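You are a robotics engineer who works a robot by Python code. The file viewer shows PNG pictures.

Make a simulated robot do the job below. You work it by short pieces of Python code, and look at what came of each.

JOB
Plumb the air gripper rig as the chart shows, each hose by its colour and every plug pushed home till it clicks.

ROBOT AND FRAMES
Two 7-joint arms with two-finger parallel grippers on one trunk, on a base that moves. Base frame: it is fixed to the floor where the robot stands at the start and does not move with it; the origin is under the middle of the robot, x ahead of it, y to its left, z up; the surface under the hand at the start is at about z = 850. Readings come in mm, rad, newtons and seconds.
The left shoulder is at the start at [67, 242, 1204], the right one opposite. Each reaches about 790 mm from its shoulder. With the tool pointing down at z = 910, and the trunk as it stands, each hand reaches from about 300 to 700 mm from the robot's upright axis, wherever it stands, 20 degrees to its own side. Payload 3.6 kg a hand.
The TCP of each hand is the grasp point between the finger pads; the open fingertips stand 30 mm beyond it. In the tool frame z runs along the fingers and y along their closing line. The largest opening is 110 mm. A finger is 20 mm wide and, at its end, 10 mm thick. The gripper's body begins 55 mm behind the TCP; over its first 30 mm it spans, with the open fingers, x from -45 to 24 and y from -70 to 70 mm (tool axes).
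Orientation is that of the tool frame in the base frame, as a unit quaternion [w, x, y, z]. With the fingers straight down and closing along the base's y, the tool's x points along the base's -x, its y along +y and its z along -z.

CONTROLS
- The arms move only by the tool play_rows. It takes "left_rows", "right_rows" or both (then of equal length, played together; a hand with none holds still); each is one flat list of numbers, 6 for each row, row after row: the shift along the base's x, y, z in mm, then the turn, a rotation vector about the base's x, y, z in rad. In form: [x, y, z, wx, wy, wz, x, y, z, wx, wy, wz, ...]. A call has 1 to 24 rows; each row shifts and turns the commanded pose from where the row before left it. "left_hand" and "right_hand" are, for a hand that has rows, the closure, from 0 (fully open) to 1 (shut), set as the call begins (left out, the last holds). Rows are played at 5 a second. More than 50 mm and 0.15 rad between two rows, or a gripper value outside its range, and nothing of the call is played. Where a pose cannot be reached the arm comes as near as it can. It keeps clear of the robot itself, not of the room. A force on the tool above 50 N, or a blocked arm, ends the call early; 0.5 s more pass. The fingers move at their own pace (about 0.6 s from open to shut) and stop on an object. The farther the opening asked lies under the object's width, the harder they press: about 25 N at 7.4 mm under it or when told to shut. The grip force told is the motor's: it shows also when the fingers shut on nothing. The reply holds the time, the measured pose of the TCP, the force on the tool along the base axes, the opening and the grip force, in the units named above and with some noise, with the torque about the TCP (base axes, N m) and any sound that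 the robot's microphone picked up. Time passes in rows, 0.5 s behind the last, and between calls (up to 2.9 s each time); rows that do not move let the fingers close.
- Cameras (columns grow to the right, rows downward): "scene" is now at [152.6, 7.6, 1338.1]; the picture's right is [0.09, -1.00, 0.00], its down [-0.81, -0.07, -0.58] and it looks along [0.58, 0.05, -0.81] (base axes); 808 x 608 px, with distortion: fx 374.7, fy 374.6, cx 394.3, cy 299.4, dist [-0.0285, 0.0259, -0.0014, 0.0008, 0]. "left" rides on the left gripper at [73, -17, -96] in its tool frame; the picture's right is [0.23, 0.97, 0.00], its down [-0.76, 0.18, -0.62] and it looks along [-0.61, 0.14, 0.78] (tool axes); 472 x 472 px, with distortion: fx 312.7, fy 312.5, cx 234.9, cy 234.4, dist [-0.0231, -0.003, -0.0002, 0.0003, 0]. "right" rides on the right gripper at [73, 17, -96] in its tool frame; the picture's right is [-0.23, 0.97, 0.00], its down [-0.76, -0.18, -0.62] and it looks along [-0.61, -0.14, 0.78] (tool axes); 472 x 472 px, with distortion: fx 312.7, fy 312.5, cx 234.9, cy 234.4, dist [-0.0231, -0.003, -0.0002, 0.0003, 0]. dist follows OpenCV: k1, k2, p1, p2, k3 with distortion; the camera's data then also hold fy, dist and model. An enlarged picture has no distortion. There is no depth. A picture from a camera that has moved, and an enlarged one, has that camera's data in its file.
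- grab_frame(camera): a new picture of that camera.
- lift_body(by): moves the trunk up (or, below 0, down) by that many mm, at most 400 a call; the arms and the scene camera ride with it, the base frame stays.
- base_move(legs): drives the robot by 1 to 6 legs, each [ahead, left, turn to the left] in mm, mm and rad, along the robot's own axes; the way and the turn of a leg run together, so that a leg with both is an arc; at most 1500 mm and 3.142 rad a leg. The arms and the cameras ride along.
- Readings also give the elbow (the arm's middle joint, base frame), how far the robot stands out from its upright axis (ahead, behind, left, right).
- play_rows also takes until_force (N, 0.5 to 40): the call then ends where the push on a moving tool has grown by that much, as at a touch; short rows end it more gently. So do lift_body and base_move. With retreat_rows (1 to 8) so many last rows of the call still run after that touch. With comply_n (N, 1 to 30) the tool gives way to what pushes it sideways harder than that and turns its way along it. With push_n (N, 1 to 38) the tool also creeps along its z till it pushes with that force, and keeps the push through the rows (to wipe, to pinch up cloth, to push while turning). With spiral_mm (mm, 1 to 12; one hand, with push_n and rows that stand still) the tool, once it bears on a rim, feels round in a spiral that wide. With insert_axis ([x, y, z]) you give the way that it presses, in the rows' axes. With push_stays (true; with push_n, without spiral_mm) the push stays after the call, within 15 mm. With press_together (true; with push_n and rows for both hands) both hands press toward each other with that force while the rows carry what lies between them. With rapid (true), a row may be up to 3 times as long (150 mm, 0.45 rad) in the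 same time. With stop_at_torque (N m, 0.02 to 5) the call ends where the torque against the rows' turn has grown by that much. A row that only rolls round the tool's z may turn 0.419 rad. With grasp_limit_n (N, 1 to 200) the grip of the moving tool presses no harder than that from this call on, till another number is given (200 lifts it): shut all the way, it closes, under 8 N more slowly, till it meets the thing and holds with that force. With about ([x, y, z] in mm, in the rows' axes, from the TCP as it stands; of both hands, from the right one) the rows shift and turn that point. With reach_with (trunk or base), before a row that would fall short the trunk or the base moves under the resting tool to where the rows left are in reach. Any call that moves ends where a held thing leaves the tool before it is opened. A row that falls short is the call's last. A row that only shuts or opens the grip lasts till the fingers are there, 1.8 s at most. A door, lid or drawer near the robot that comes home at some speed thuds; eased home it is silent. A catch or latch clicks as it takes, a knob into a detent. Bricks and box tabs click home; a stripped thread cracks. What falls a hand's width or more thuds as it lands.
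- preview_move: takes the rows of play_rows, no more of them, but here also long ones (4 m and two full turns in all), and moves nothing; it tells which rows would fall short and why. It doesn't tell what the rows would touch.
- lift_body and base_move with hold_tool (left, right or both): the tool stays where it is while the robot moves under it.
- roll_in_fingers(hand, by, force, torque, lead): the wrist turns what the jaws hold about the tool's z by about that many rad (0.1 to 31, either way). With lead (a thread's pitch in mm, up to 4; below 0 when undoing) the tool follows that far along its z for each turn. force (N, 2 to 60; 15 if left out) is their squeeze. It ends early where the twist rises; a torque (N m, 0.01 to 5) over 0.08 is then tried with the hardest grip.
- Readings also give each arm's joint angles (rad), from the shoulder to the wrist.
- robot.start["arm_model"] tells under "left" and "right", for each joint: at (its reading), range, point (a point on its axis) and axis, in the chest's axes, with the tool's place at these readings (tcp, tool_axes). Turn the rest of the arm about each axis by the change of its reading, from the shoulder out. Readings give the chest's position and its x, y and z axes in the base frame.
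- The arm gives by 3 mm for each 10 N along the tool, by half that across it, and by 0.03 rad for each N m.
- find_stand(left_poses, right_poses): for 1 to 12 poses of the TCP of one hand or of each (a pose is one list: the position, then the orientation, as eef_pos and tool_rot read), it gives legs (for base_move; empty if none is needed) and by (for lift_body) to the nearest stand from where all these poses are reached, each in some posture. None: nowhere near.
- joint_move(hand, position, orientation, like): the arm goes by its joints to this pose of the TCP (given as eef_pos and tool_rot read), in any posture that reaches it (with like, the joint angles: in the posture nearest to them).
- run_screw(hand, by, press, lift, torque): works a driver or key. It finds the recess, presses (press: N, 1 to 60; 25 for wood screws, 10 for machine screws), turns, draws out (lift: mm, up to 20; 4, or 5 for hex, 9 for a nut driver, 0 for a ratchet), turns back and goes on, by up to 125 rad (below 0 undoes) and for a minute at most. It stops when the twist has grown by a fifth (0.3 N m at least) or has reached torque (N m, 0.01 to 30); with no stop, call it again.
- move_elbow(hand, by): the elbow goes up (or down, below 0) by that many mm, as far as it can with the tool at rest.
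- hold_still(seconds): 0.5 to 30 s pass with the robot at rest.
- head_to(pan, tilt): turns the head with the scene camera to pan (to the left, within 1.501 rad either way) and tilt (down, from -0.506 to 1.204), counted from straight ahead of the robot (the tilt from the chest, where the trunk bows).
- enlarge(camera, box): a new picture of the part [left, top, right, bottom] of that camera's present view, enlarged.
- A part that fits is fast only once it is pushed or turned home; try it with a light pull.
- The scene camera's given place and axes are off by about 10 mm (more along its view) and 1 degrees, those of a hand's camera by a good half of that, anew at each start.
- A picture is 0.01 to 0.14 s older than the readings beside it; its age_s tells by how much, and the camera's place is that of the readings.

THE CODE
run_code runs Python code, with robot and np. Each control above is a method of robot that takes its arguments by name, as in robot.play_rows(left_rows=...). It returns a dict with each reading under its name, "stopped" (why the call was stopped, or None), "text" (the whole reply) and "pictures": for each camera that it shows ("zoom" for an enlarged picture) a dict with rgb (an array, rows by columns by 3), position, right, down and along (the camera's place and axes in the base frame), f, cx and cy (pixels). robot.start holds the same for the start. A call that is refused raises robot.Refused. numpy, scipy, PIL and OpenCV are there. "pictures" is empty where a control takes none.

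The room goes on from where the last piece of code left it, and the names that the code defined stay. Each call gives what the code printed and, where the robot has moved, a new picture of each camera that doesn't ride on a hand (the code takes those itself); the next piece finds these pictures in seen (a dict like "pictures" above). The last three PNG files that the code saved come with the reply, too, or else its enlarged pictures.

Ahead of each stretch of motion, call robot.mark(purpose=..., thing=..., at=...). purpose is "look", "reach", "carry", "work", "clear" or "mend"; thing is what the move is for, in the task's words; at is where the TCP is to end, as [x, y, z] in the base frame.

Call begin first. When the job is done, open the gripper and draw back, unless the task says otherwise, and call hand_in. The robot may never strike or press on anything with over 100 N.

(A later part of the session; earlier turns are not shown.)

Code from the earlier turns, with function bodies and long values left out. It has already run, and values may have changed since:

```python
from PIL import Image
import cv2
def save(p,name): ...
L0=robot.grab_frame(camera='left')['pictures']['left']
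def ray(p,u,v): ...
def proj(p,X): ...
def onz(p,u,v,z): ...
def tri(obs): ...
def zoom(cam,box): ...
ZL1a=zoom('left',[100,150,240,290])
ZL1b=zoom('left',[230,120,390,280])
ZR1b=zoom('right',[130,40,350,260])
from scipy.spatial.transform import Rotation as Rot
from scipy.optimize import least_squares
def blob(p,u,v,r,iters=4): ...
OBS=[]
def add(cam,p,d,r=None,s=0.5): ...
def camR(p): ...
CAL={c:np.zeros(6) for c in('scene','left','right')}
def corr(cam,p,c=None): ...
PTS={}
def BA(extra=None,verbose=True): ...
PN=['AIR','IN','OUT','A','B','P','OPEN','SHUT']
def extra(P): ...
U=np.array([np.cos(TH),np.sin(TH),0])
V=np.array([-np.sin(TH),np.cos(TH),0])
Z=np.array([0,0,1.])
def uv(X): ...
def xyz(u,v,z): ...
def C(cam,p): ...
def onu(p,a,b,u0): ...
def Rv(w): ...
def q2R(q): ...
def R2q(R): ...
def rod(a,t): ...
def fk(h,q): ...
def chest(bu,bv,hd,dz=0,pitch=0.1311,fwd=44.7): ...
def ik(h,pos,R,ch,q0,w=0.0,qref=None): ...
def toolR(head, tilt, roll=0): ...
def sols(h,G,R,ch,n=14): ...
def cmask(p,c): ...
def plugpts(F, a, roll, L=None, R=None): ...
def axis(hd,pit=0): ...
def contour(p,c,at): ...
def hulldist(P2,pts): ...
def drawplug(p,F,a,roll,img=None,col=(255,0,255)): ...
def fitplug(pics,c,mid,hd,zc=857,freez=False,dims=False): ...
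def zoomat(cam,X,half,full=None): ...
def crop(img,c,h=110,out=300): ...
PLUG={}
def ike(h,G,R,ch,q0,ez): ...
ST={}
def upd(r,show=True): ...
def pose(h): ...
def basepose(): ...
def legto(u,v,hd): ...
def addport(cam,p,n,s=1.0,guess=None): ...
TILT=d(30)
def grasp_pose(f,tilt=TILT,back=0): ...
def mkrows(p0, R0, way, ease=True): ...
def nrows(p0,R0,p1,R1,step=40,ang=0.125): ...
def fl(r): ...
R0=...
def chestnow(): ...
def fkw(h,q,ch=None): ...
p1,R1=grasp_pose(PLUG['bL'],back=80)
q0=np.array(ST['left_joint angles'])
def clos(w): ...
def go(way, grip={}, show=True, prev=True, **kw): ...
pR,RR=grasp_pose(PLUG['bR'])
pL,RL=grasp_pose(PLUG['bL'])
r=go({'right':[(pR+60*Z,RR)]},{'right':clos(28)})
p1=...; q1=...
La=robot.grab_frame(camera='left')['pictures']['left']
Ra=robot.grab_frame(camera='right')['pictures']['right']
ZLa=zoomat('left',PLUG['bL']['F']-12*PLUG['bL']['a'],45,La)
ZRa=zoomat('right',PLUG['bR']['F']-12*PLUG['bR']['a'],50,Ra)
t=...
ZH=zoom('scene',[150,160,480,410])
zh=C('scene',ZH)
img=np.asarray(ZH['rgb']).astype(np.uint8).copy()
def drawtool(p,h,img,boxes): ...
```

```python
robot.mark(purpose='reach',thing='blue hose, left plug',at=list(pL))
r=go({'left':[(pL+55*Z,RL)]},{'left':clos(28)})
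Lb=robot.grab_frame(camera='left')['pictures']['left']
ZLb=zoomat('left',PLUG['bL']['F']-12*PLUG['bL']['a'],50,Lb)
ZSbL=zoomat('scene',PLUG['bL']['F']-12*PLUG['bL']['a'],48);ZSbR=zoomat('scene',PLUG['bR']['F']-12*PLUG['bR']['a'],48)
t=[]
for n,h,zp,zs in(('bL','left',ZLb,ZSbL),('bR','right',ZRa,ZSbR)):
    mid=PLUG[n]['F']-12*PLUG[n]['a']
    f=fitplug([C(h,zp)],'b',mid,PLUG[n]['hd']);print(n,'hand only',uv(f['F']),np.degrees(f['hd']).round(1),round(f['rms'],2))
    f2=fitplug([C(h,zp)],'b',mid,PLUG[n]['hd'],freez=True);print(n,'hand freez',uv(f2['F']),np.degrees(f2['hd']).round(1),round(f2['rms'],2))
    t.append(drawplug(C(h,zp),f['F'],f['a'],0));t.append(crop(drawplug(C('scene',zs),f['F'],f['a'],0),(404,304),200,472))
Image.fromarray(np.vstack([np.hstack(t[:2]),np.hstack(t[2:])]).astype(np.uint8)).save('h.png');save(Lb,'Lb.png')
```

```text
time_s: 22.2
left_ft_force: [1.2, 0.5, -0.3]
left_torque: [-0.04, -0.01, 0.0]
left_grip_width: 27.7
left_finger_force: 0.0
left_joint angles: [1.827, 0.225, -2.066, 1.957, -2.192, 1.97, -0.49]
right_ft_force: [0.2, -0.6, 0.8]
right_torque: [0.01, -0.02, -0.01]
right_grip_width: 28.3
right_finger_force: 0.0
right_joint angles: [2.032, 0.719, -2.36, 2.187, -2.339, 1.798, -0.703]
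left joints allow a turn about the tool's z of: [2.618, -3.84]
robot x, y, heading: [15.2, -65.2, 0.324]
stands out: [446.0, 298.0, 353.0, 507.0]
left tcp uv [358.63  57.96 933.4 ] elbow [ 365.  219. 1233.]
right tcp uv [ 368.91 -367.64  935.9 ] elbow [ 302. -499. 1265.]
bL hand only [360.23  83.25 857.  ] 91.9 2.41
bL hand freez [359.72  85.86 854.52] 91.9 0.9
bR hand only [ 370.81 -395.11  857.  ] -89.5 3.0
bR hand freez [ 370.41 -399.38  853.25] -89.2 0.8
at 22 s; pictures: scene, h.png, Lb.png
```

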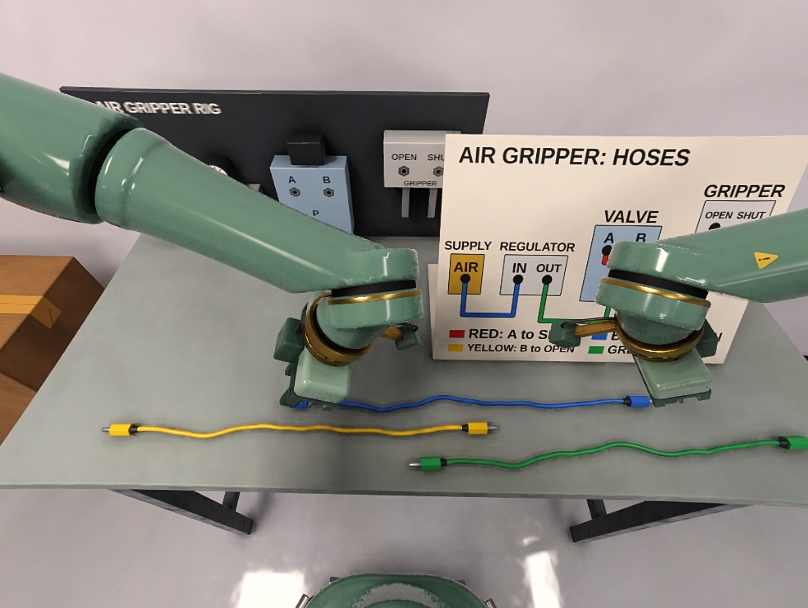

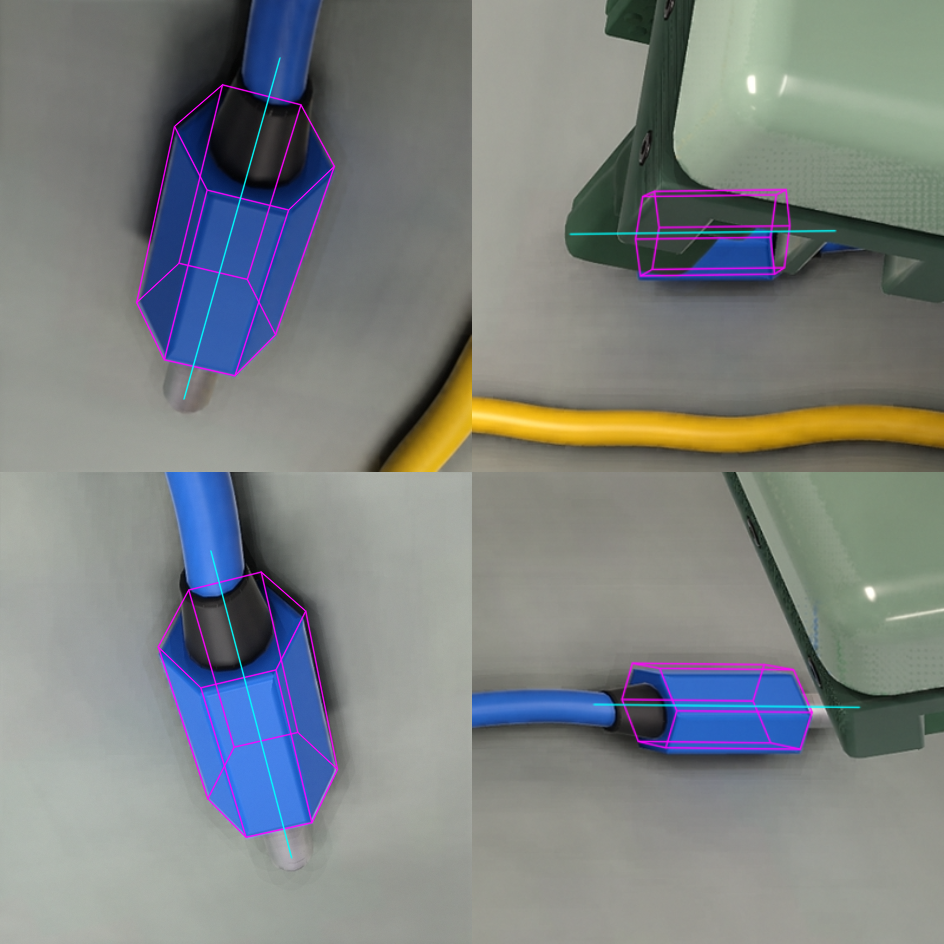

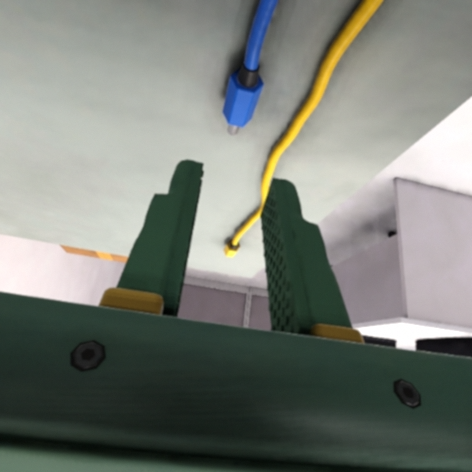

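```python
ZG=28.5;GB=12.5
for n,h,zp in(('bL','left',ZLb),('bR','right',ZRa)):
    PLUG[n]=fitplug([C(h,zp)],'b',PLUG[n]['F']-12*PLUG[n]['a'],PLUG[n]['hd'],zc=856)
pR,RR=grasp_pose(PLUG['bR']);pL,RL=grasp_pose(PLUG['bL'])
robot.mark(purpose='reach',thing='blue hose, both plugs',at=list(pL))
r=go({'left':[(pL+14*Z,RL)],'right':[(pR+14*Z,RR)]},step=20)
Lc=robot.grab_frame(camera='left')['pictures']['left'];Rc=robot.grab_frame(camera='right')['pictures']['right']
ZLc=zoomat('left',PLUG['bL']['F']-12*PLUG['bL']['a'],55,Lc);ZRc=zoomat('right',PLUG['bR']['F']-12*PLUG['bR']['a'],55,Rc)
t=[]
for n,h,zp,z2 in(('bL','left',ZLb,ZLc),('bR','right',ZRa,ZRc)):
    mid=PLUG[n]['F']-12*PLUG[n]['a']
    f=fitplug([C(h,zp),C(h,z2)],'b',mid,PLUG[n]['hd'],freez=True,dims=True);print(n,uv(f['F']),np.degrees(f['hd']).round(1),f['L'],f['R'],round(f['rms'],2));PLUG[n+'2']=f
    img=drawplug(C(h,z2),f['F'],f['a'],0);w=ST[h+'_grip_width']/2
    t.append(drawtool(C(h,z2),h,img,[(-10,10,w,w+10,10,30,(255,255,0)),(-10,10,-w-10,-w,10,30,(255,255,0))]))
Image.fromarray(np.hstack(t)).save('h.png')
```

```text
time_s: 23.3
left_ft_force: [-0.1, -0.1, -0.4]
left_torque: [0.05, 0.01, -0.01]
left_grip_width: 27.7
left_finger_force: 0.0
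left_joint angles: [1.742, 0.208, -2.096, 1.902, -2.253, 1.936, -0.469]
right_ft_force: [-0.4, 0.2, -0.2]
right_torque: [-0.01, -0.01, -0.01]
right_grip_width: 28.3
right_finger_force: 0.0
right_joint angles: [1.927, 0.702, -2.374, 2.131, -2.395, 1.737, -0.651]
left joints allow a turn about the tool's z of: [2.618, -3.84]
right joints allow a turn about the tool's z of: [4.014, -2.443]
robot x, y, heading: [15.3, -65.2, 0.324]
stands out: [448.0, 298.0, 347.0, 504.0]
left tcp uv [360.34  56.13 894.2 ] elbow [ 371.  216. 1201.]
right tcp uv [ 369.83 -370.58  895.9 ] elbow [ 312. -497. 1239.]
bL [360.47  79.74 860.5 ] 91.3 23.412184799885438 7.368891633622888 5.81
bR [ 371.   -394.64  857.61] -88.9 23.32373085114986 7.750082581222391 2.35
at 23 s; pictures: scene, h.png
```

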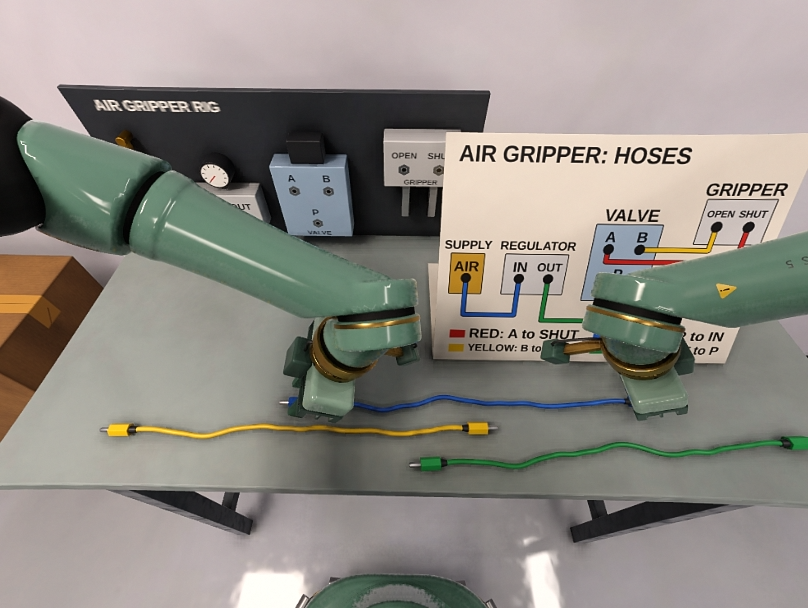

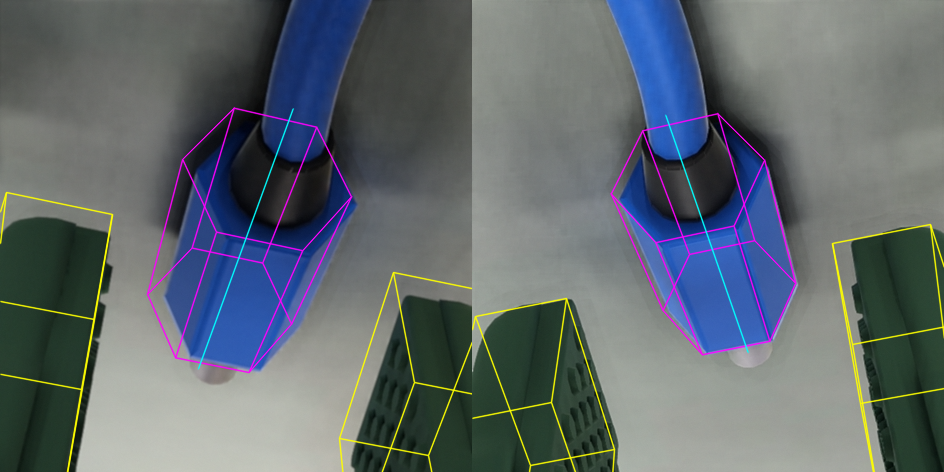

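```python
robot.mark(purpose='reach',thing='blue hose, left plug',at=list(pL))
def touchdown(h,far=20,lat=np.zeros(3)):
    rows=[np.r_[lat+[0,0,-4],0,0,0]]+[np.r_[0,0,-4,0,0,0]]+[np.r_[0,0,-1.2,0,0,0]]*int((far-8)/1.2)
    return upd(robot.play_rows(**{h+'_rows':fl(rows)},until_force=2.5))
r=touchdown('left',20,lat=-0.5*U);print(r['stopped'])
robot.mark(purpose='reach',thing='blue hose, right plug',at=list(pR))
r=touchdown('right',21,lat=-0.5*U);print(r['stopped'])
```

```text
time_s: 25.5
left_ft_force: [-1.0, 0.3, 2.5]
left_torque: [-0.01, 0.04, 0.03]
left_grip_width: 27.9
left_finger_force: 0.2
left_joint angles: [1.712, 0.199, -2.112, 1.88, -2.269, 1.915, -0.461]
right_ft_force: [0.6, 0.7, 0.2]
right_torque: [0.02, 0.03, -0.06]
right_grip_width: 28.3
right_finger_force: 0.2
right_joint angles: [1.927, 0.703, -2.374, 2.131, -2.396, 1.735, -0.651]
left joints allow a turn about the tool's z of: [2.618, -3.84]
robot x, y, heading: [15.2, -65.2, 0.324]
stands out: [448.0, 298.0, 344.0, 504.0]
stopped in row 9 (left hand): the force on the tool changed by as much as was asked; the commanded pose now lies on the row's line, as far along as the tool got
left tcp uv [359.99  55.4  880.9 ] elbow [ 373.  210. 1192.]
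right tcp uv [ 369.67 -370.43  896.1 ] elbow [ 308. -497. 1238.]
stopped in row 9 (left hand): the force on the tool changed by as much as was asked; the commanded pose now lies on the row's line, as far along as the tool got
time_s: 28.0
left_ft_force: [-0.1, 0.2, 1.6]
left_torque: [0.01, 0.05, -0.01]
left_grip_width: 27.7
left_finger_force: 0.0
left_joint angles: [1.71, 0.204, -2.108, 1.881, -2.267, 1.911, -0.457]
right_ft_force: [0.4, 0.3, 1.7]
right_torque: [-0.04, -0.01, 0.01]
right_grip_width: 28.5
right_finger_force: 0.1
right_joint angles: [1.885, 0.691, -2.379, 2.105, -2.417, 1.714, -0.632]
right joints allow a turn about the tool's z of: [4.014, -2.443]
robot x, y, heading: [15.2, -65.2, 0.324]
stands out: [448.0, 298.0, 346.0, 501.0]
stopped in row 10 (right hand): the force on the tool changed by as much as was asked; the commanded pose now lies on the row's line, as far along as the tool got
left tcp uv [360.02  55.81 880.9 ] elbow [ 372.  214. 1192.]
right tcp uv [ 370.02 -370.01  881.2 ] elbow [ 315. -492. 1230.]
stopped in row 10 (right hand): the force on the tool changed by as much as was asked; the commanded pose now lies on the row's line, as far along as the tool got
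at 28 s; pictures: scene
```

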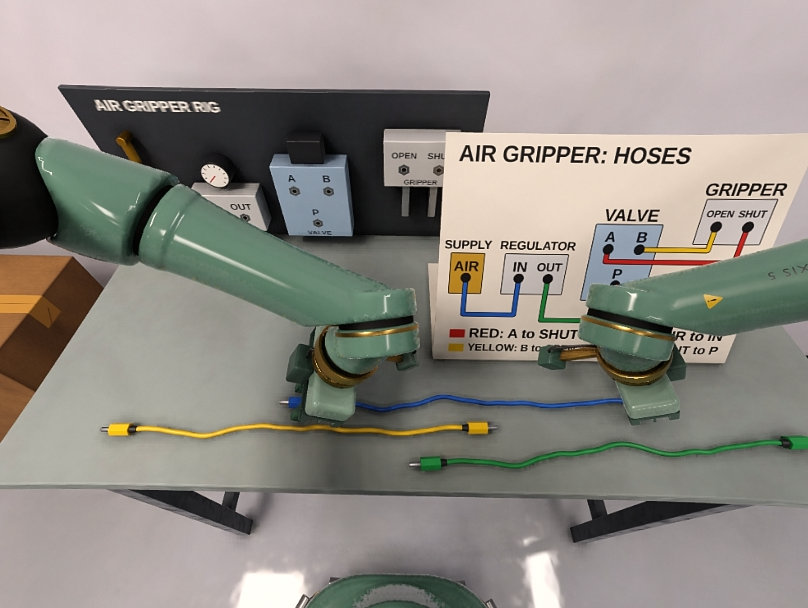

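```python
def handzoom(h,half=55,Xt=(0,0,28.5)):
    P,R=pose(h);return zoomat(h,P+R@np.array(Xt),half)
ZLd=handzoom('left');ZRd=handzoom('right');PLd=pose('left');PRd=pose('right')
Image.fromarray(np.hstack([ZLd['rgb'],ZRd['rgb']]).astype(np.uint8)).resize((1416,708),Image.LANCZOS).save('h.png')
```

```text
at 28 s; pictures: h.png
```

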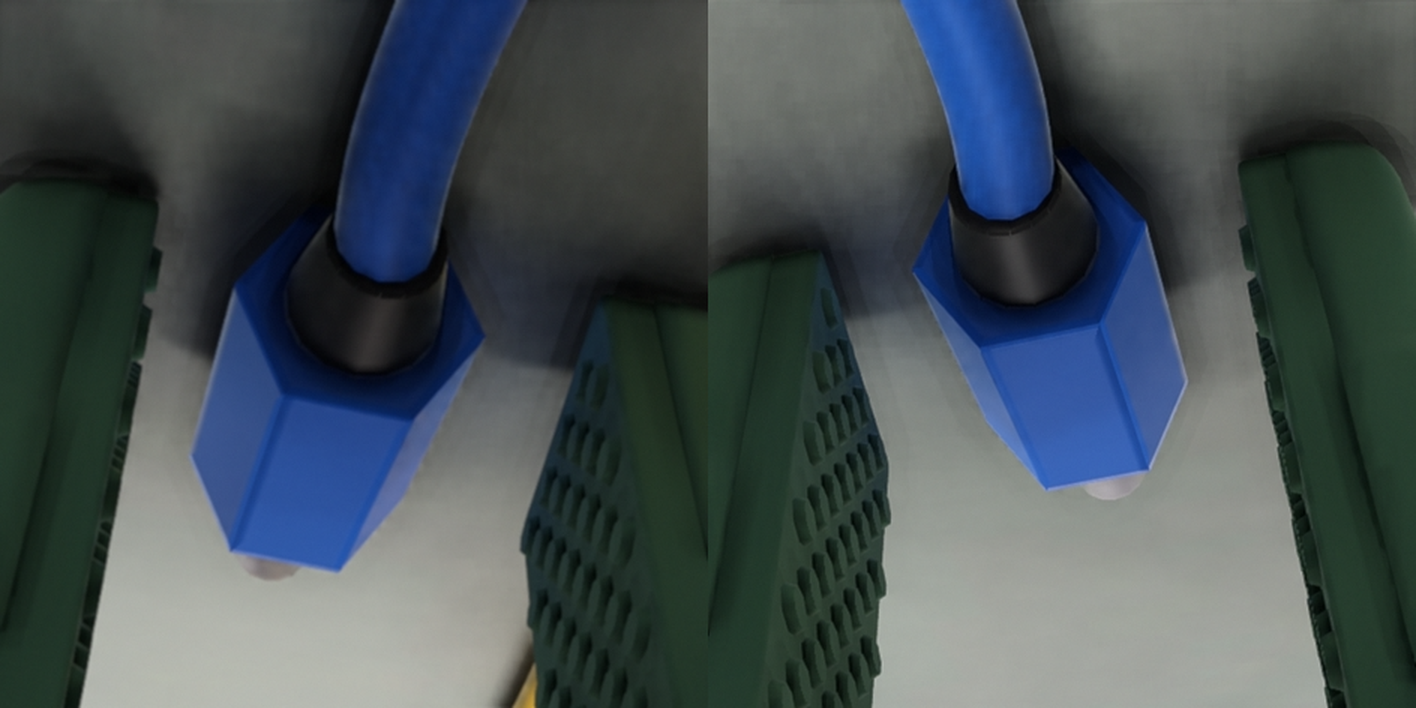

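```python
FOBS=[] # (hand,pic,pose,toolpoint,u,v,sig)
def s15(u,v): return (u+.5)/1.5-.5,(v+.5)/1.5-.5
wl,wr=27.8/2+.5,28.4/2+.5
FOBS+=[('left',ZLd,PLd,(10,-wl,30),*s15(158,200),2),('left',ZLd,PLd,(10,wl,30),*s15(603,300),2),('left',ZLd,PLd,(-10,wl,30),*s15(524,528),5),
('right',ZRd,PRd,(10,-wr,30),*s15(820-708,251),2),('right',ZRd,PRd,(10,wr,30),*s15(1240-708,162),2),('right',ZRd,PRd,(-10,-wr,30),*s15(887-708,458),5)]
P0L=(np.array([408.9,352.1,1212.3]),q2R([0,0,1,0]));P0R=(np.array([341.3,-67.8,1309.4]),q2R([-0.001,0,1,0]))
FOBS+=[('left',L0,P0L,(10,-55.5,30),100,141,1),('left',L0,P0L,(10,55.5,30),363,197,1),('right',R0,P0R,(10,-55.5,30),127,200,1),('right',R0,P0R,(10,55.5,30),368,149,1)]
for h,p,(P,R),X,u,v,s in FOBS: print(h,X,proj(C(h,p),P+R@np.array(X))[0]-[u,v], R.T@(p['position']-P))
```

```text
left (10, -14.4, 30) [  9.71 -21.93] [ 72.52 -17.33 -96.35]
left (10, 14.4, 30) [  4.07 -28.01] [ 72.52 -17.33 -96.35]
left (-10, 14.4, 30) [  1.05 -14.87] [ 72.52 -17.33 -96.35]
right (10, -14.7, 30) [5.73 9.31] [ 73.75  15.69 -93.75]
right (10, 14.7, 30) [ 5.5  11.75] [ 73.75  15.69 -93.75]
right (-10, -14.7, 30) [ 8.89 23.25] [ 73.75  15.69 -93.75]
left (10, -55.5, 30) [2.77 1.52] [ 73.8 -18.2 -93.8]
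left (10, 55.5, 30) [3.54 0.22] [ 73.8 -18.2 -93.8]
Traceback (most recent call last):
  File "code25", line 8, in <module>
    for h,p,(P,R),X,u,v,s in FOBS: print(h,X,proj(C(h,p),P+R@np.array(X))[0]-[u,v], R.T@(p['position']-P))
                                                  ~^^^^^
  File "code12", line 5, in C
    def C(cam,p): return corr(cam,p)
                         ~~~~^^^^^^^
  File "code11", line 48, in corr
    R=camR(p); q=dict(p); R2=R@Rot.from_rotvec(c[:3]).as_matrix()
  File "code11", line 44, in camR
    def camR(p): return np.stack([p['right'],p['down'],p['along']],1)
                                  ~^^^^^^^^^
IndexError: only integers, slices (`:`), ellipsis (`...`), numpy.newaxis (`None`) and integer or boolean arrays are valid indices
at 28 s; pictures: none, as the robot has not moved
```

```python
rp=[o[1] for o in OBS if o[0]=='right' and o[1]['f']<400];PR0,PR1=rp[0],rp[-1]
FOBS=[(h,(PR0 if isinstance(p,np.ndarray) else p),*rest) for h,p,*rest in FOBS]
for h in('left','right'):
    P,R=pose(h)
    for i in range(4):
        g=robot.grab_frame(camera=h);p=g['pictures'][h]
        print(h,R.T@(p['position']-P),np.round(R.T@p['along'],4).tolist(),np.round(R.T@p['right'],4).tolist(),p['position'])
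print(g.keys());print(g['text'])
for p in(ZLd,ZLc,Lc,ZLb,Lb): print(p['position'],np.round(p['along'],4).tolist())
```

```text
left [ 72.52 -17.33 -96.35] [-0.6076, 0.1436, 0.7811] [0.2274, 0.9738, -0.0019] [378.7  68.8 928.7]
left [ 72.52 -17.33 -96.35] [-0.6076, 0.1436, 0.7811] [0.2274, 0.9738, -0.0019] [378.7  68.8 928.7]
left [ 72.52 -17.33 -96.35] [-0.6076, 0.1436, 0.7811] [0.2274, 0.9738, -0.0019] [378.7  68.8 928.7]
left [ 72.52 -17.33 -96.35] [-0.6076, 0.1436, 0.7811] [0.2274, 0.9738, -0.0019] [378.7  68.8 928.7]
right [ 73.75  15.69 -93.75] [-0.6069, -0.1419, 0.782] [-0.2281, 0.9737, -0.0002] [ 447.4 -124.5  925.9]
right [ 73.75  15.69 -93.75] [-0.6069, -0.1419, 0.782] [-0.2281, 0.9737, -0.0002] [ 447.4 -124.5  925.9]
right [ 73.75  15.69 -93.75] [-0.6069, -0.1419, 0.782] [-0.2281, 0.9737, -0.0002] [ 447.4 -124.5  925.9]
right [ 73.75  15.69 -93.75] [-0.6069, -0.1419, 0.782] [-0.2281, 0.9737, -0.0002] [ 447.4 -124.5  925.9]
dict_keys(['stopped', 'text', 'taken', 'pictures'])
taken
[378.7  68.8 928.7] [-0.4523, 0.8079, -0.3778]
[377.3  68.5 940.8] [-0.4481, 0.812, -0.3739]
[377.3  68.5 940.8] [-0.4481, 0.812, -0.3739]
[376.8  68.6 978.8] [-0.4496, 0.8121, -0.3719]
[376.8  68.6 978.8] [-0.4496, 0.8121, -0.3719]
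at 28 s; pictures: none, as the robot has not moved
```

```python
from scipy.ndimage import map_coordinates,gaussian_filter
def chroma(p,c):
    I=np.asarray(p['rgb']).astype(float);r,g,b=I[...,0],I[...,1],I[...,2];s=r+g+b+30
    x={'b':b-r,'g':g-r,'y':r-b,'r':r-g}[c]/s
    return gaussian_filter(x,0.8)
def edgepts(p,ch,P2,rng_=8,minstep=0.1):
    h=P2[cv2.convexHull(P2.astype(np.float32),returnPoints=False)[:,0]];cen=h.mean(0);out=[]
    t=np.arange(-rng_,rng_+.1,.5)
    for i in range(len(h)):
        a,b=h[i],h[(i+1)%len(h)];L=np.linalg.norm(b-a)
        if L<8: continue
        e=(b-a)/L;n=np.array([e[1],-e[0]]);n*=np.sign(n@(a-cen))
        for s in np.arange(4,L-3,3):
            q=a+e*s+t[:,None]*n;v=map_coordinates(ch,[q[:,1],q[:,0]],order=1,mode='nearest')
            gr=v[:-6]-v[6:];j=gr.argmax()
            if gr[j]>minstep*0.6 and 0<j<len(gr)-1 and v[j]>0.12 and v[min(j+10,len(v)-1)]<0.6*v[j]:
                dj=0.5*(gr[j-1]-gr[j+1])/(gr[j-1]-2*gr[j]+gr[j+1]-1e-9)
                out.append(a+e*s+(t[j+3]+dj*.5)*n)
    return np.array(out)
def fitedge(pics,c,x0,model,scale,prior=None,rs=(25,12,6,4)):
    # model(x)->3D points
    chs=[chroma(p,c) for p in pics];x=np.array(x0,float)
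    for r_ in rs:
        E=[edgepts(p,ch,proj(p,model(x)),r_) for p,ch in zip(pics,chs)]
        def f(x):
            r=np.concatenate([hulldist(proj(p,model(x)),e)-0.5 for p,e in zip(pics,E) if len(e)])
            return r if prior is None else np.r_[r,prior(x)]
        s=least_squares(f,x,loss='cauchy',f_scale=max(r_/6,0.8),x_scale=scale);x=s.x
    return x,np.median(np.abs(s.fun)),sum(len(e) for e in E)
# nominal mounts
def nomcam(h):
    sg=-1 if h=='left' else 1
    al=np.array([-0.6072,-sg*0.1418,0.7817]);ri=np.array([-sg*0.2275,0.9738,0.]);al/=np.linalg.norm(al);ri-=al*(ri@al);ri/=np.linalg.norm(ri)
    return np.array([73,sg*17,-96.]),np.stack([ri,np.cross(al,ri),al],1)
def viatcp(h,p,P,R=None):
    t,Rc=nomcam(h);q=dict(p)
    if R is None: R=camR(p)@Rc.T
    q['position']=P+R@t;M=R@Rc;q['right'],q['down'],q['along']=M.T;return q
tc={'left':[(ZLb,xyz(358.63,57.96,933.4)),(ZLc,xyz(360.34,56.13,894.2)),(ZLd,xyz(360.0,55.6,880.9))],'right':[(ZRa,xyz(368.8,-367.7,935.8)),(ZRc,xyz(369.75,-370.5,896.0)),(ZRd,xyz(370.02,-370.01,881.2))]}
for h,n in(('left','bL'),('right','bR')):
    for zp,P in tc[h]:
        o=[]
        for q in(zp,viatcp(h,zp,P)):
            F=PLUG[n]['F'];x,m,k=fitedge([C(h,q)],'b',[F[0],F[1],PLUG[n]['hd'],8],lambda x:plugpts(np.array([x[0],x[1],857]),axis(x[2]),0,None,x[3]),[1,1,.05,.5])
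            o+=[uv([x[0],x[1],857])[:2],np.degrees(x[2]).round(1),x[3].round(2),round(m,2),k,'|']
        print(h,*o)
```

```text
left [360.01  83.46] 91.7 7.75 0.19 196 | [359.75  85.67] 91.7 7.82 0.23 192 |
left [358.18  85.33] 91.8 7.86 0.25 169 | [359.15  85.07] 91.8 7.87 0.26 169 |
left [360.28  86.69] 92.1 8.1 0.32 161 | [360.29  85.15] 92.1 7.98 0.32 173 |
right [ 370.72 -395.39] -88.8 7.7 0.15 174 | [ 371.02 -395.21] -88.8 7.71 0.14 177 |
right [ 371.22 -396.09] -88.9 7.7 0.34 171 | [ 370.66 -396.91] -89.0 7.77 0.4 171 |
right [ 370.42 -390.72] -88.9 7.42 0.31 167 | [ 371.34 -394.71] -89.2 7.7 0.55 171 |
at 28 s; pictures: none, as the robot has not moved
```

```python
P1L=(np.array([408.7,352.2,1212.6]),q2R([0,0,1,0]));P1R=(np.array([477.4,-104.3,1305.3]),q2R([0.003,0.005,1.0,0.006]))
fixmap={id(ZL1a):P1L,id(ZL1b):P1L,id(ZR1b):P1R,id(PR1):P1R,id(PR0):P0R}
cache={}
for i,o in enumerate(OBS):
    if o[0]!='scene':
        if id(o[1]) not in cache: cache[id(o[1])]=viatcp(o[0],o[1],*fixmap[id(o[1])])
        OBS[i]=(o[0],cache[id(o[1])],*o[2:])
FO=[]
for h,p,(P,R),X,u,v,s in FOBS:
    q=viatcp(h,p,np.zeros(3),np.eye(3));o,r=ray(q,u,v);rc=camR(q).T@r;FO.append((h,np.array(X,float),rc[:2]/rc[2],p['f']/s))
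def BA(extra=None,verbose=True):
    names=sorted({o[2] for o in OBS});cams=['scene','left','right']
    X0=[PTS[n] if n in PTS else tri([(corr(o[0],o[1]),o[3],o[4]) for o in OBS if o[2]==n])[0] for n in names]
    keys=[];rows=[]
    for cam,p,n,u,v,s in OBS:
        R=camR(p);o,r=ray(p,u,v);rc=np.linalg.solve(R,r);k=(cam,)+tuple(np.round(o,1))
        if k not in keys: keys.append(k)
        rows.append((cams.index(cam),np.linalg.inv(R),o,names.index(n),rc[:2]/rc[2],min(p['f']/s,1500),keys.index(k)))
    ci,Ri,O,ni,xy,w,ki=[np.array(x) for x in zip(*rows)]
    sig=np.array([[.012,.012,.012,6,6,10],[.007,.007,.007,3.5,3.5,5],[.007,.007,.007,3.5,3.5,5]])
    ks=np.array([[.002]*3+[2.]*3 if k[0]=='scene' else [.0012]*3+[.35]*3 for k in keys]);nk=len(keys);nn=len(names)
    def f(x):
        Cc=x[:18].reshape(3,6);P=x[18:18+3*nn].reshape(-1,3);N=x[18+3*nn:].reshape(-1,6)
        T=Cc[ci]+N[ki];c=Rot.from_rotvec(T[:,:3]).inv().apply(np.einsum('nij,nj->ni',Ri,P[ni]-O)-T[:,3:])
        res=[((c[:,:2]/c[:,2:]-xy)*w[:,None]).ravel(),(Cc/sig).ravel(),(N/ks).ravel()]
        for h,X,m,ww in FO:
            t,Rc=nomcam(h);k=Cc[cams.index(h)];c=Rv(k[:3]).T@(Rc.T@(X-t)-k[3:]);res.append((c[:2]/c[2]-m)*min(ww,400))
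        if extra: res.append(np.array(extra(dict(zip(names,P)))))
        return np.concatenate(res)
    x0=np.r_[np.concatenate([CAL[c] for c in cams]),np.ravel(X0),np.zeros(6*nk)]
    s=least_squares(f,x0,loss='soft_l1',f_scale=2,x_scale='jac',max_nfev=40)
    for i,c in enumerate(cams): CAL[c]=s.x[6*i:6*i+6]
    for n,P in zip(names,s.x[18:18+3*nn].reshape(-1,3)): PTS[n]=P
    r=f(s.x)
    if verbose:
        for c in cams: print(c,np.degrees(CAL[c][:3]).round(2),CAL[c][3:])
        print('rms',np.sqrt((r[:2*len(OBS)]**2).mean()).round(2),'fingers',r[2*len(OBS)+18+6*nk:][:2*len(FO)].round(1))
        for i,o in enumerate(OBS):
            if np.hypot(*r[2*i:2*i+2])>3: print('out',i,o[0],o[2],r[2*i:2*i+2])
        for k in PN: print(k,uv(PTS[k]),end='; ')
        print()
    return s
def extra(P):
    Q=np.array([P[n][:2] for n in PN]);d_=Q[0]-Q[-1];d_/=np.linalg.norm(d_);nrm=np.array([d_[1],-d_[0]])
    return list(((Q-Q[0])@nrm)[1:-1]/.5)+[(P['cBL'][2]-851)/2,(P['cBR'][2]-851)/2,(P['IN'][2]-P['OUT'][2])/.2,(P['IN'][2]-P['AIR'][2])/.5,(P['A'][2]-P['B'][2])/.2,(P['OPEN'][2]-P['SHUT'][2])/.2,(P['cTL'][2]-P['cTR'][2])/1,(P['cBL'][2]-P['cBR'][2])/1]
BA(extra)
for h,n in(('left','bL'),('right','bR')):
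    for zp,P in tc[h]:
        q=viatcp(h,zp,P)
        F=PLUG[n]['F'];x,m,k=fitedge([C(h,q)],'b',[F[0],F[1],PLUG[n]['hd'],8],lambda x:plugpts(np.array([x[0],x[1],857]),axis(x[2]),0,None,x[3]),[1,1,.05,.5])
        print(h,uv([x[0],x[1],857])[:2],np.degrees(x[2]).round(1),x[3].round(2),round(m,2),k)
    P,R=pose(h);G=P+28.5*R[:,2];print('  G',uv(G),'F-G',uv(np.array([x[0],x[1],857])-G))
```

```text
scene [-0.1  -0.51 -0.81] [-8.71 -4.17 14.43]
left [-0.13 -0.45  0.06] [ 1.56 -1.6  11.02]
right [ 0.05  0.24 -0.14] [-5.31 -1.08 -0.95]
rms 0.43 fingers [ 1.   0.2 -0.2 -1.4 -0.7  1.4  0.8 -0.9 -0.9 -0.1  1.1  1.7 -0.2  0.5  0.  -0.5 -0.8 -0.7 -0.2  0.7]
out 87 scene cBR [ 0.64 -3.83]
out 88 right cBL [-2.98 -0.51]
AIR [661.67 353.16 918.13]; IN [661.67 257.53 918.08]; OUT [661.73 205.12 918.07]; A [661.71 108.56 973.09]; B [661.78  54.26 973.08]; P [661.9   81.54 907.83]; OPEN [ 661.9   -64.57 1012.9 ]; SHUT [ 661.87 -117.03 1012.88]; 
left [360.18  83.77] 91.6 7.7 0.21 203
left [359.5   82.17] 91.9 7.69 0.28 181
left [360.6   81.92] 92.0 7.69 0.44 177
  G [359.58  69.92 856.14] F-G [ 1.02 11.99  0.86]
right [ 370.34 -394.65] -88.9 7.73 0.16 185
right [ 369.88 -396.27] -89.0 7.82 0.3 170
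right [ 370.51 -394.07] -89.3 7.76 0.36 171
  G [ 370.02 -384.17  856.46] F-G [ 0.49 -9.9   0.54]
at 28 s; pictures: none, as the robot has not moved
```

```python
def rel(dl=None,dr=None,n=1,still=0,show=True,**kw):
    a={}
    for h,dd in(('left',dl),('right',dr)):
        if dd is not None:
            dd=np.array(dd,float);dd=np.r_[dd,0,0,0] if len(dd)==3 else dd
            a[h+'_rows']=fl([dd/n]*n+[np.zeros(6)]*still)
    return upd(robot.play_rows(**a,**kw),show)
robot.mark(purpose='reach',thing='blue hose, both plugs',at=list(pose('left')[0]))
rel(xyz(0.8,-0.6,1.1),xyz(0.3,2.6,1.1),show=False)
r=rel([0,0,0],[0,0,0],n=2,left_hand=1.0,right_hand=1.0)
def hz(h,half=55,Xt=(0,0,28.5),X=None):
    P,R=pose(h);t,Rc=nomcam(h)
    full=dict(position=P+R@t,right=R@Rc[:,0],down=R@Rc[:,1],along=R@Rc[:,2],f=312.7,fy=312.5,cx=234.9,cy=234.4,dist=np.array([-0.0231,-0.003,-0.0002,0.0003,0]),rgb=np.zeros((472,472,3)))
    return viatcp(h,zoomat(h,P+R@np.array(Xt) if X is None else X,half,full),P,R)
def show(*imgs,s=1.5,name='h.png'):
    a=np.hstack([np.asarray(i['rgb'] if isinstance(i,dict) else i) for i in imgs]).astype(np.uint8)
    Image.fromarray(a).resize((int(a.shape[1]*s),int(a.shape[0]*s)),Image.LANCZOS).save(name)
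zl,zr=hz('left'),hz('right');show(zl,zr)
```

```text
time_s: 29.4
left_ft_force: [1.2, 0.5, 0.1]
left_mean force: [-0.13, 0.17, -0.05]
left_torque: [0.0, 0.03, -0.02]
left_grip_width: 14.5
left_finger_force: 24.7
left_joint angles: [1.714, 0.204, -2.107, 1.88, -2.265, 1.913, -0.461]
right_ft_force: [0.1, 0.1, -0.9]
right_mean force: [-0.09, -0.17, 0.12]
right_torque: [0.0, 0.01, 0.02]
right_grip_width: 15.0
right_finger_force: 25.3
right_joint angles: [1.885, 0.684, -2.374, 2.107, -2.41, 1.717, -0.628]
left joints allow a turn about the tool's z of: [2.618, -3.84]
right joints allow a turn about the tool's z of: [4.014, -2.443]
robot x, y, heading: [15.2, -65.2, 0.324]
stands out: [448.0, 298.0, 345.0, 499.0]
left tcp uv [361.29  55.81 882.6 ] elbow [ 372.  214. 1192.]
right tcp uv [ 370.56 -367.77  882.5 ] elbow [ 315. -490. 1228.]
at 29 s; pictures: scene, h.png
```

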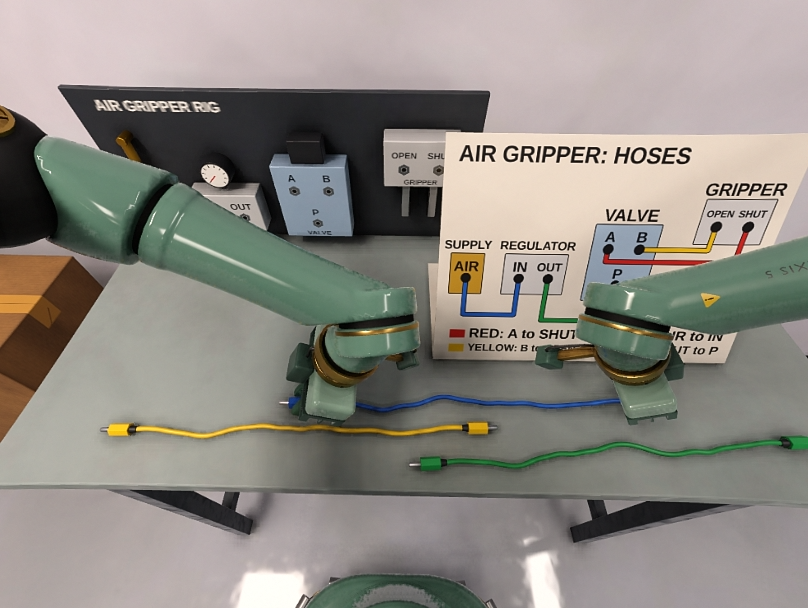

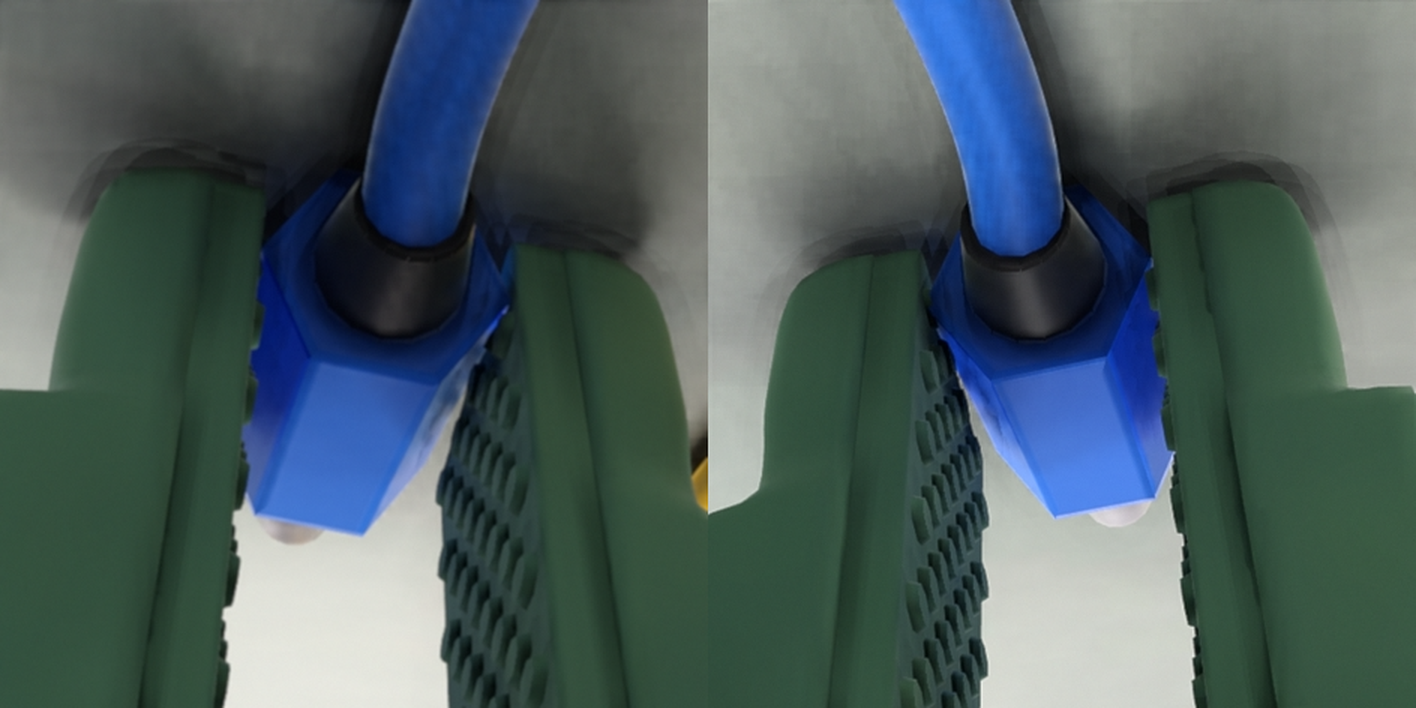

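```python
HELD={}
def tabletool(h,zp,c,n):
    P,R=pose(h);F=P+28.5*R[:,2];a=-np.cos(TILT)*R[:,0]+np.sin(TILT)*R[:,2];F=F+12.5*a;hd=np.arctan2(a@V,a@U)
    x,m,k=fitedge([C(h,zp)],c,[F[0],F[1],hd],lambda x:plugpts(np.array([x[0],x[1],857]),axis(x[2]),0,None,7.75),[1,1,.05],prior=lambda x:[(x[2]-hd)/.01])
    F=np.array([x[0],x[1],857]);HELD[h]=dict(F=R.T@(F-P),a=R.T@axis(x[2]),up=R.T@Z,c=c,ref=zp);print(h,HELD[h]['F'],HELD[h]['a'],round(m,2),k)
    return drawplug(C(h,zp),F,axis(x[2]),0)
i1=tabletool('left',zl,'b','bL');i2=tabletool('right',zr,'b','bR');show(i1,i2,s=1.2,name='g.png')
def Gpose(u,v,z,hd=0,tilt=TILT,roll=0):
    R=toolR(hd,tilt,roll);return xyz(u,v,z)-28.5*R[:,2],R
pl,Rl=pose('left');pr,Rr=pose('right')
wl=[(pl+40*Z-6*V,Rl,2),Gpose(450,40,1030)];wr=[(pr+40*Z+6*V,Rr,2),Gpose(450,-225,1030)]
robot.mark(purpose='carry',thing='blue hose',at=list(wl[1][0]))
r=go({'left':wl,'right':wr})
zl2,zr2=hz('left'),hz('right');show(zl2,zr2,s=1.2)
```

```text
left [-11.89  -0.1   36.25] [-0.87  0.01  0.5 ] 0.55 82
right [-11.86  -0.06  36.11] [-0.87  0.    0.5 ] 0.51 126
time_s: 33.0
left_ft_force: [-0.6, 0.6, -0.6]
left_torque: [0.02, 0.0, 0.02]
left_grip_width: 14.4
left_finger_force: 25.0
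left_joint angles: [2.26, 0.499, -2.091, 2.257, -2.276, 1.379, -1.712]
right_ft_force: [0.5, -0.1, -0.5]
right_torque: [-0.01, 0.01, 0.0]
right_grip_width: 14.9
right_finger_force: 24.9
right_joint angles: [2.367, 0.625, -2.232, 2.325, -2.258, 1.269, -1.749]
left joints allow a turn about the tool's z of: [1.745, -5.236]
right joints allow a turn about the tool's z of: [5.411, -1.571]
robot x, y, heading: [15.2, -65.2, 0.324]
stands out: [467.0, 298.0, 440.0, 481.0]
left tcp uv [ 435.61   39.1  1054.3 ] elbow [ 310.  299. 1340.]
right tcp uv [ 435.27 -223.62 1054.4 ] elbow [ 282. -474. 1356.]
at 33 s; pictures: scene, g.png, h.png
```

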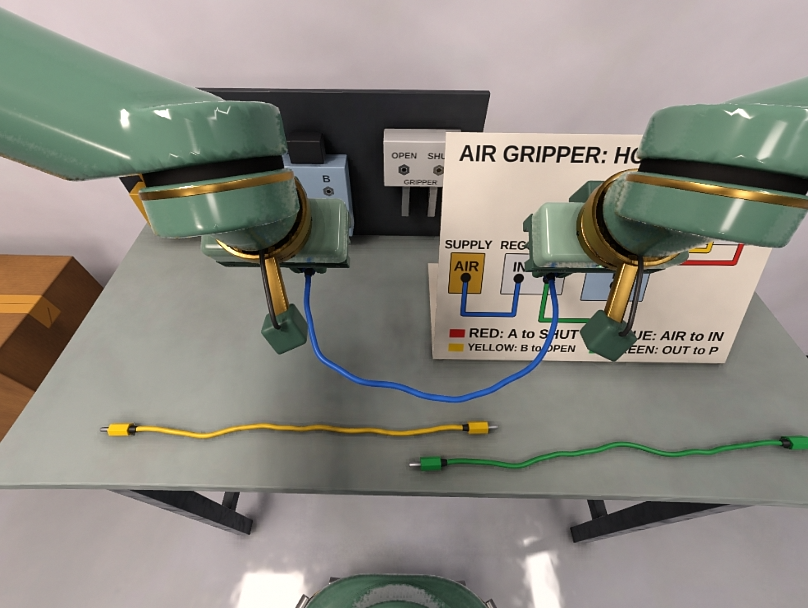

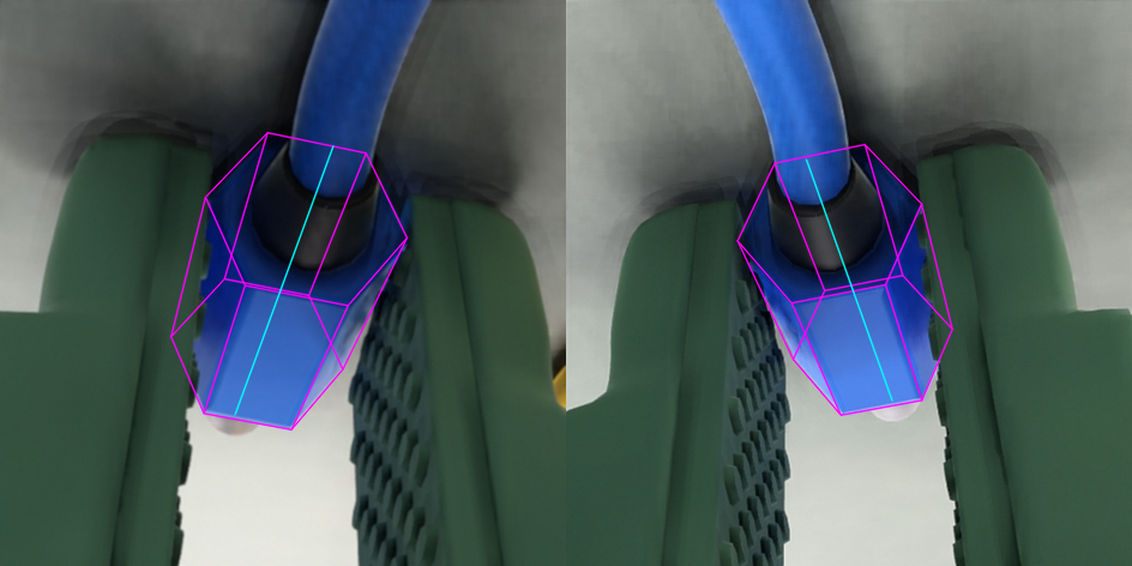

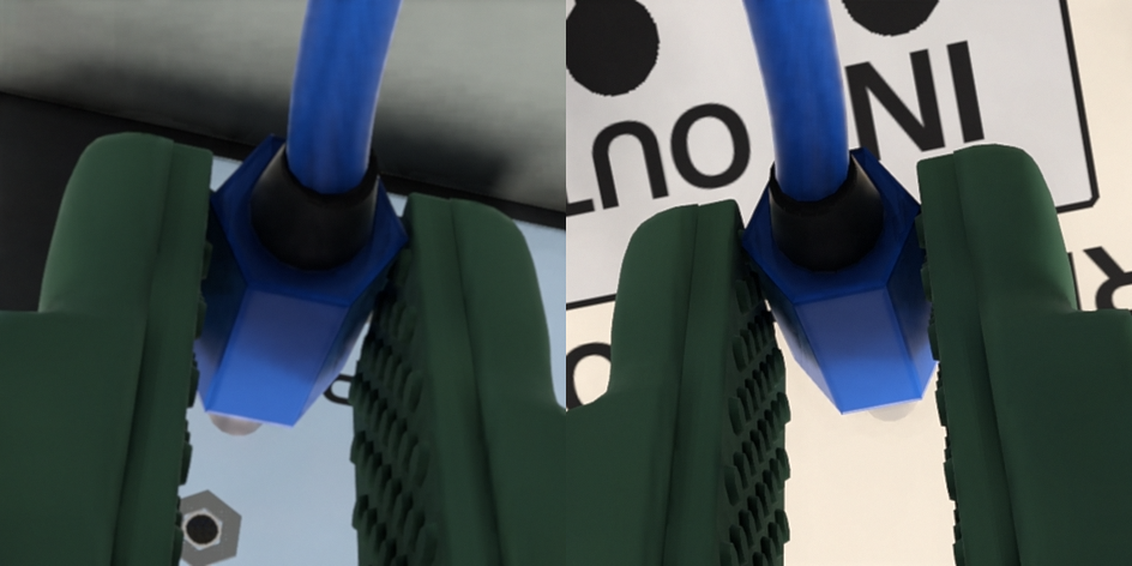

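```python
def findport(p,c,r,search=1.8):
    g=np.asarray(p['rgb']).astype(np.float32).max(2)
    dog=cv2.GaussianBlur(g,(0,0),max(r*0.4,0.8))-cv2.GaussianBlur(g,(0,0),r*1.0);R=int(r*search)
    x0,y0=max(int(c[0])-R,0),max(int(c[1])-R,0);w=dog[y0:int(c[1])+R+1,x0:int(c[0])+R+1];j=np.unravel_index(w.argmin(),w.shape)
    u,v=x0+j[1],y0+j[0];g=cv2.GaussianBlur(g,(0,0),0.7)
    for it in range(2):
        pts=[];t=np.arange(0.3*r,1.35*r,.25)
        for a in np.linspace(0,2*np.pi,48,endpoint=False):
            val=map_coordinates(g,[v+t*np.sin(a),u+t*np.cos(a)],order=1,mode='nearest');lo=val[:3].mean();hi=val.max()
            if hi-lo<15: continue
            k=np.argmax(val>lo+min(0.5*(hi-lo),30));pts.append([u+t[k]*np.cos(a),v+t[k]*np.sin(a)])
        if len(pts)<20: return None
        (u,v),ax,an=cv2.fitEllipse(np.array(pts,np.float32))
    return np.array([u,v]),ax
PEND=[]
def look(cam,names,half=40):
    global PEND;tiles=[]
    full=robot.grab_frame(camera=cam)['pictures'][cam]
    for n in names:
        zp=zoomat('scene',PTS[n],50,full) if cam=='scene' else hz(cam,half,X=PTS[n]);q=C(cam,zp);c=proj(q,PTS[n])[0]
        r=zp['f']*4.2/((PTS[n]-q['position'])@q['along'])
        H,W=zp['rgb'].shape[:2]
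        if not(r<c[0]<W-r and r<c[1]<H-r): print(n,'out of view');continue
        f=findport(zp,c,r);img=np.asarray(zp['rgb']).astype(np.uint8).copy()
        if f is None: print(n,'not found')
        else:
            print(cam,n,'off mm',(f[0]-c)/r*4.2,'dia',np.array(f[1])/r*4.2);PEND.append((cam,zp,n,*f[0],1.2))
            cv2.drawMarker(img,tuple(int(round(x)) for x in f[0]),(255,0,255),0,10)
        cv2.drawMarker(img,tuple(int(round(x)) for x in c),(0,255,255),1,8)
        tiles.append(crop(img,c,max(5*r,60),240))
    return full,tiles
def commit(skip=()):
    global PEND
    for o in PEND:
        if (o[0],o[2]) not in skip: OBS.append(o)
    PEND=[]
full,tiles=look('left',['OUT','IN','AIR','B','A','OPEN']);show(*tiles,s=1,name='t.png');save(full,'f.png')
robot.mark(purpose='carry',thing='blue hose',at=list(xyz(600,353,945)))
upd(robot.base_move(legs=[legto(0,245,0)]));print(basepose())
```

```text
left OUT off mm [0.89 0.1 ] dia [5.39 6.83]
left IN off mm [1.17 0.08] dia [5.19 6.89]
left AIR off mm [1.91 0.1 ] dia [4.78 7.04]
left B off mm [0.29 0.28] dia [6.18 6.8 ]
left A off mm [-8.38 -0.45] dia [2.95 6.82]
left OPEN off mm [0.46 0.59] dia [6.34 7.43]
time_s: 35.6
left_ft_force: [-0.2, 0.1, 0.1]
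left_torque: [-0.02, -0.01, -0.03]
left_grip_width: 14.4
left_finger_force: 24.8
left_joint angles: [2.262, 0.494, -2.093, 2.255, -2.274, 1.384, -1.714]
right_ft_force: [-0.2, -0.1, 0.2]
right_torque: [0.0, 0.01, 0.0]
right_grip_width: 14.9
right_finger_force: 25.0
right_joint angles: [2.367, 0.625, -2.232, 2.327, -2.257, 1.271, -1.749]
robot x, y, heading: [-77.2, 224.5, 0.321]
stands out: [466.0, 295.0, 439.0, 479.0]
left tcp uv [ 442.16  351.5  1054.4 ] elbow [ 317.  606. 1345.]
right tcp uv [ 440.58   87.29 1055.4 ] elbow [ 288. -161. 1357.]
(array([ -2.39, 237.39]), np.float64(-0.00014058236695663195))
at 36 s; pictures: scene, t.png, f.png
```

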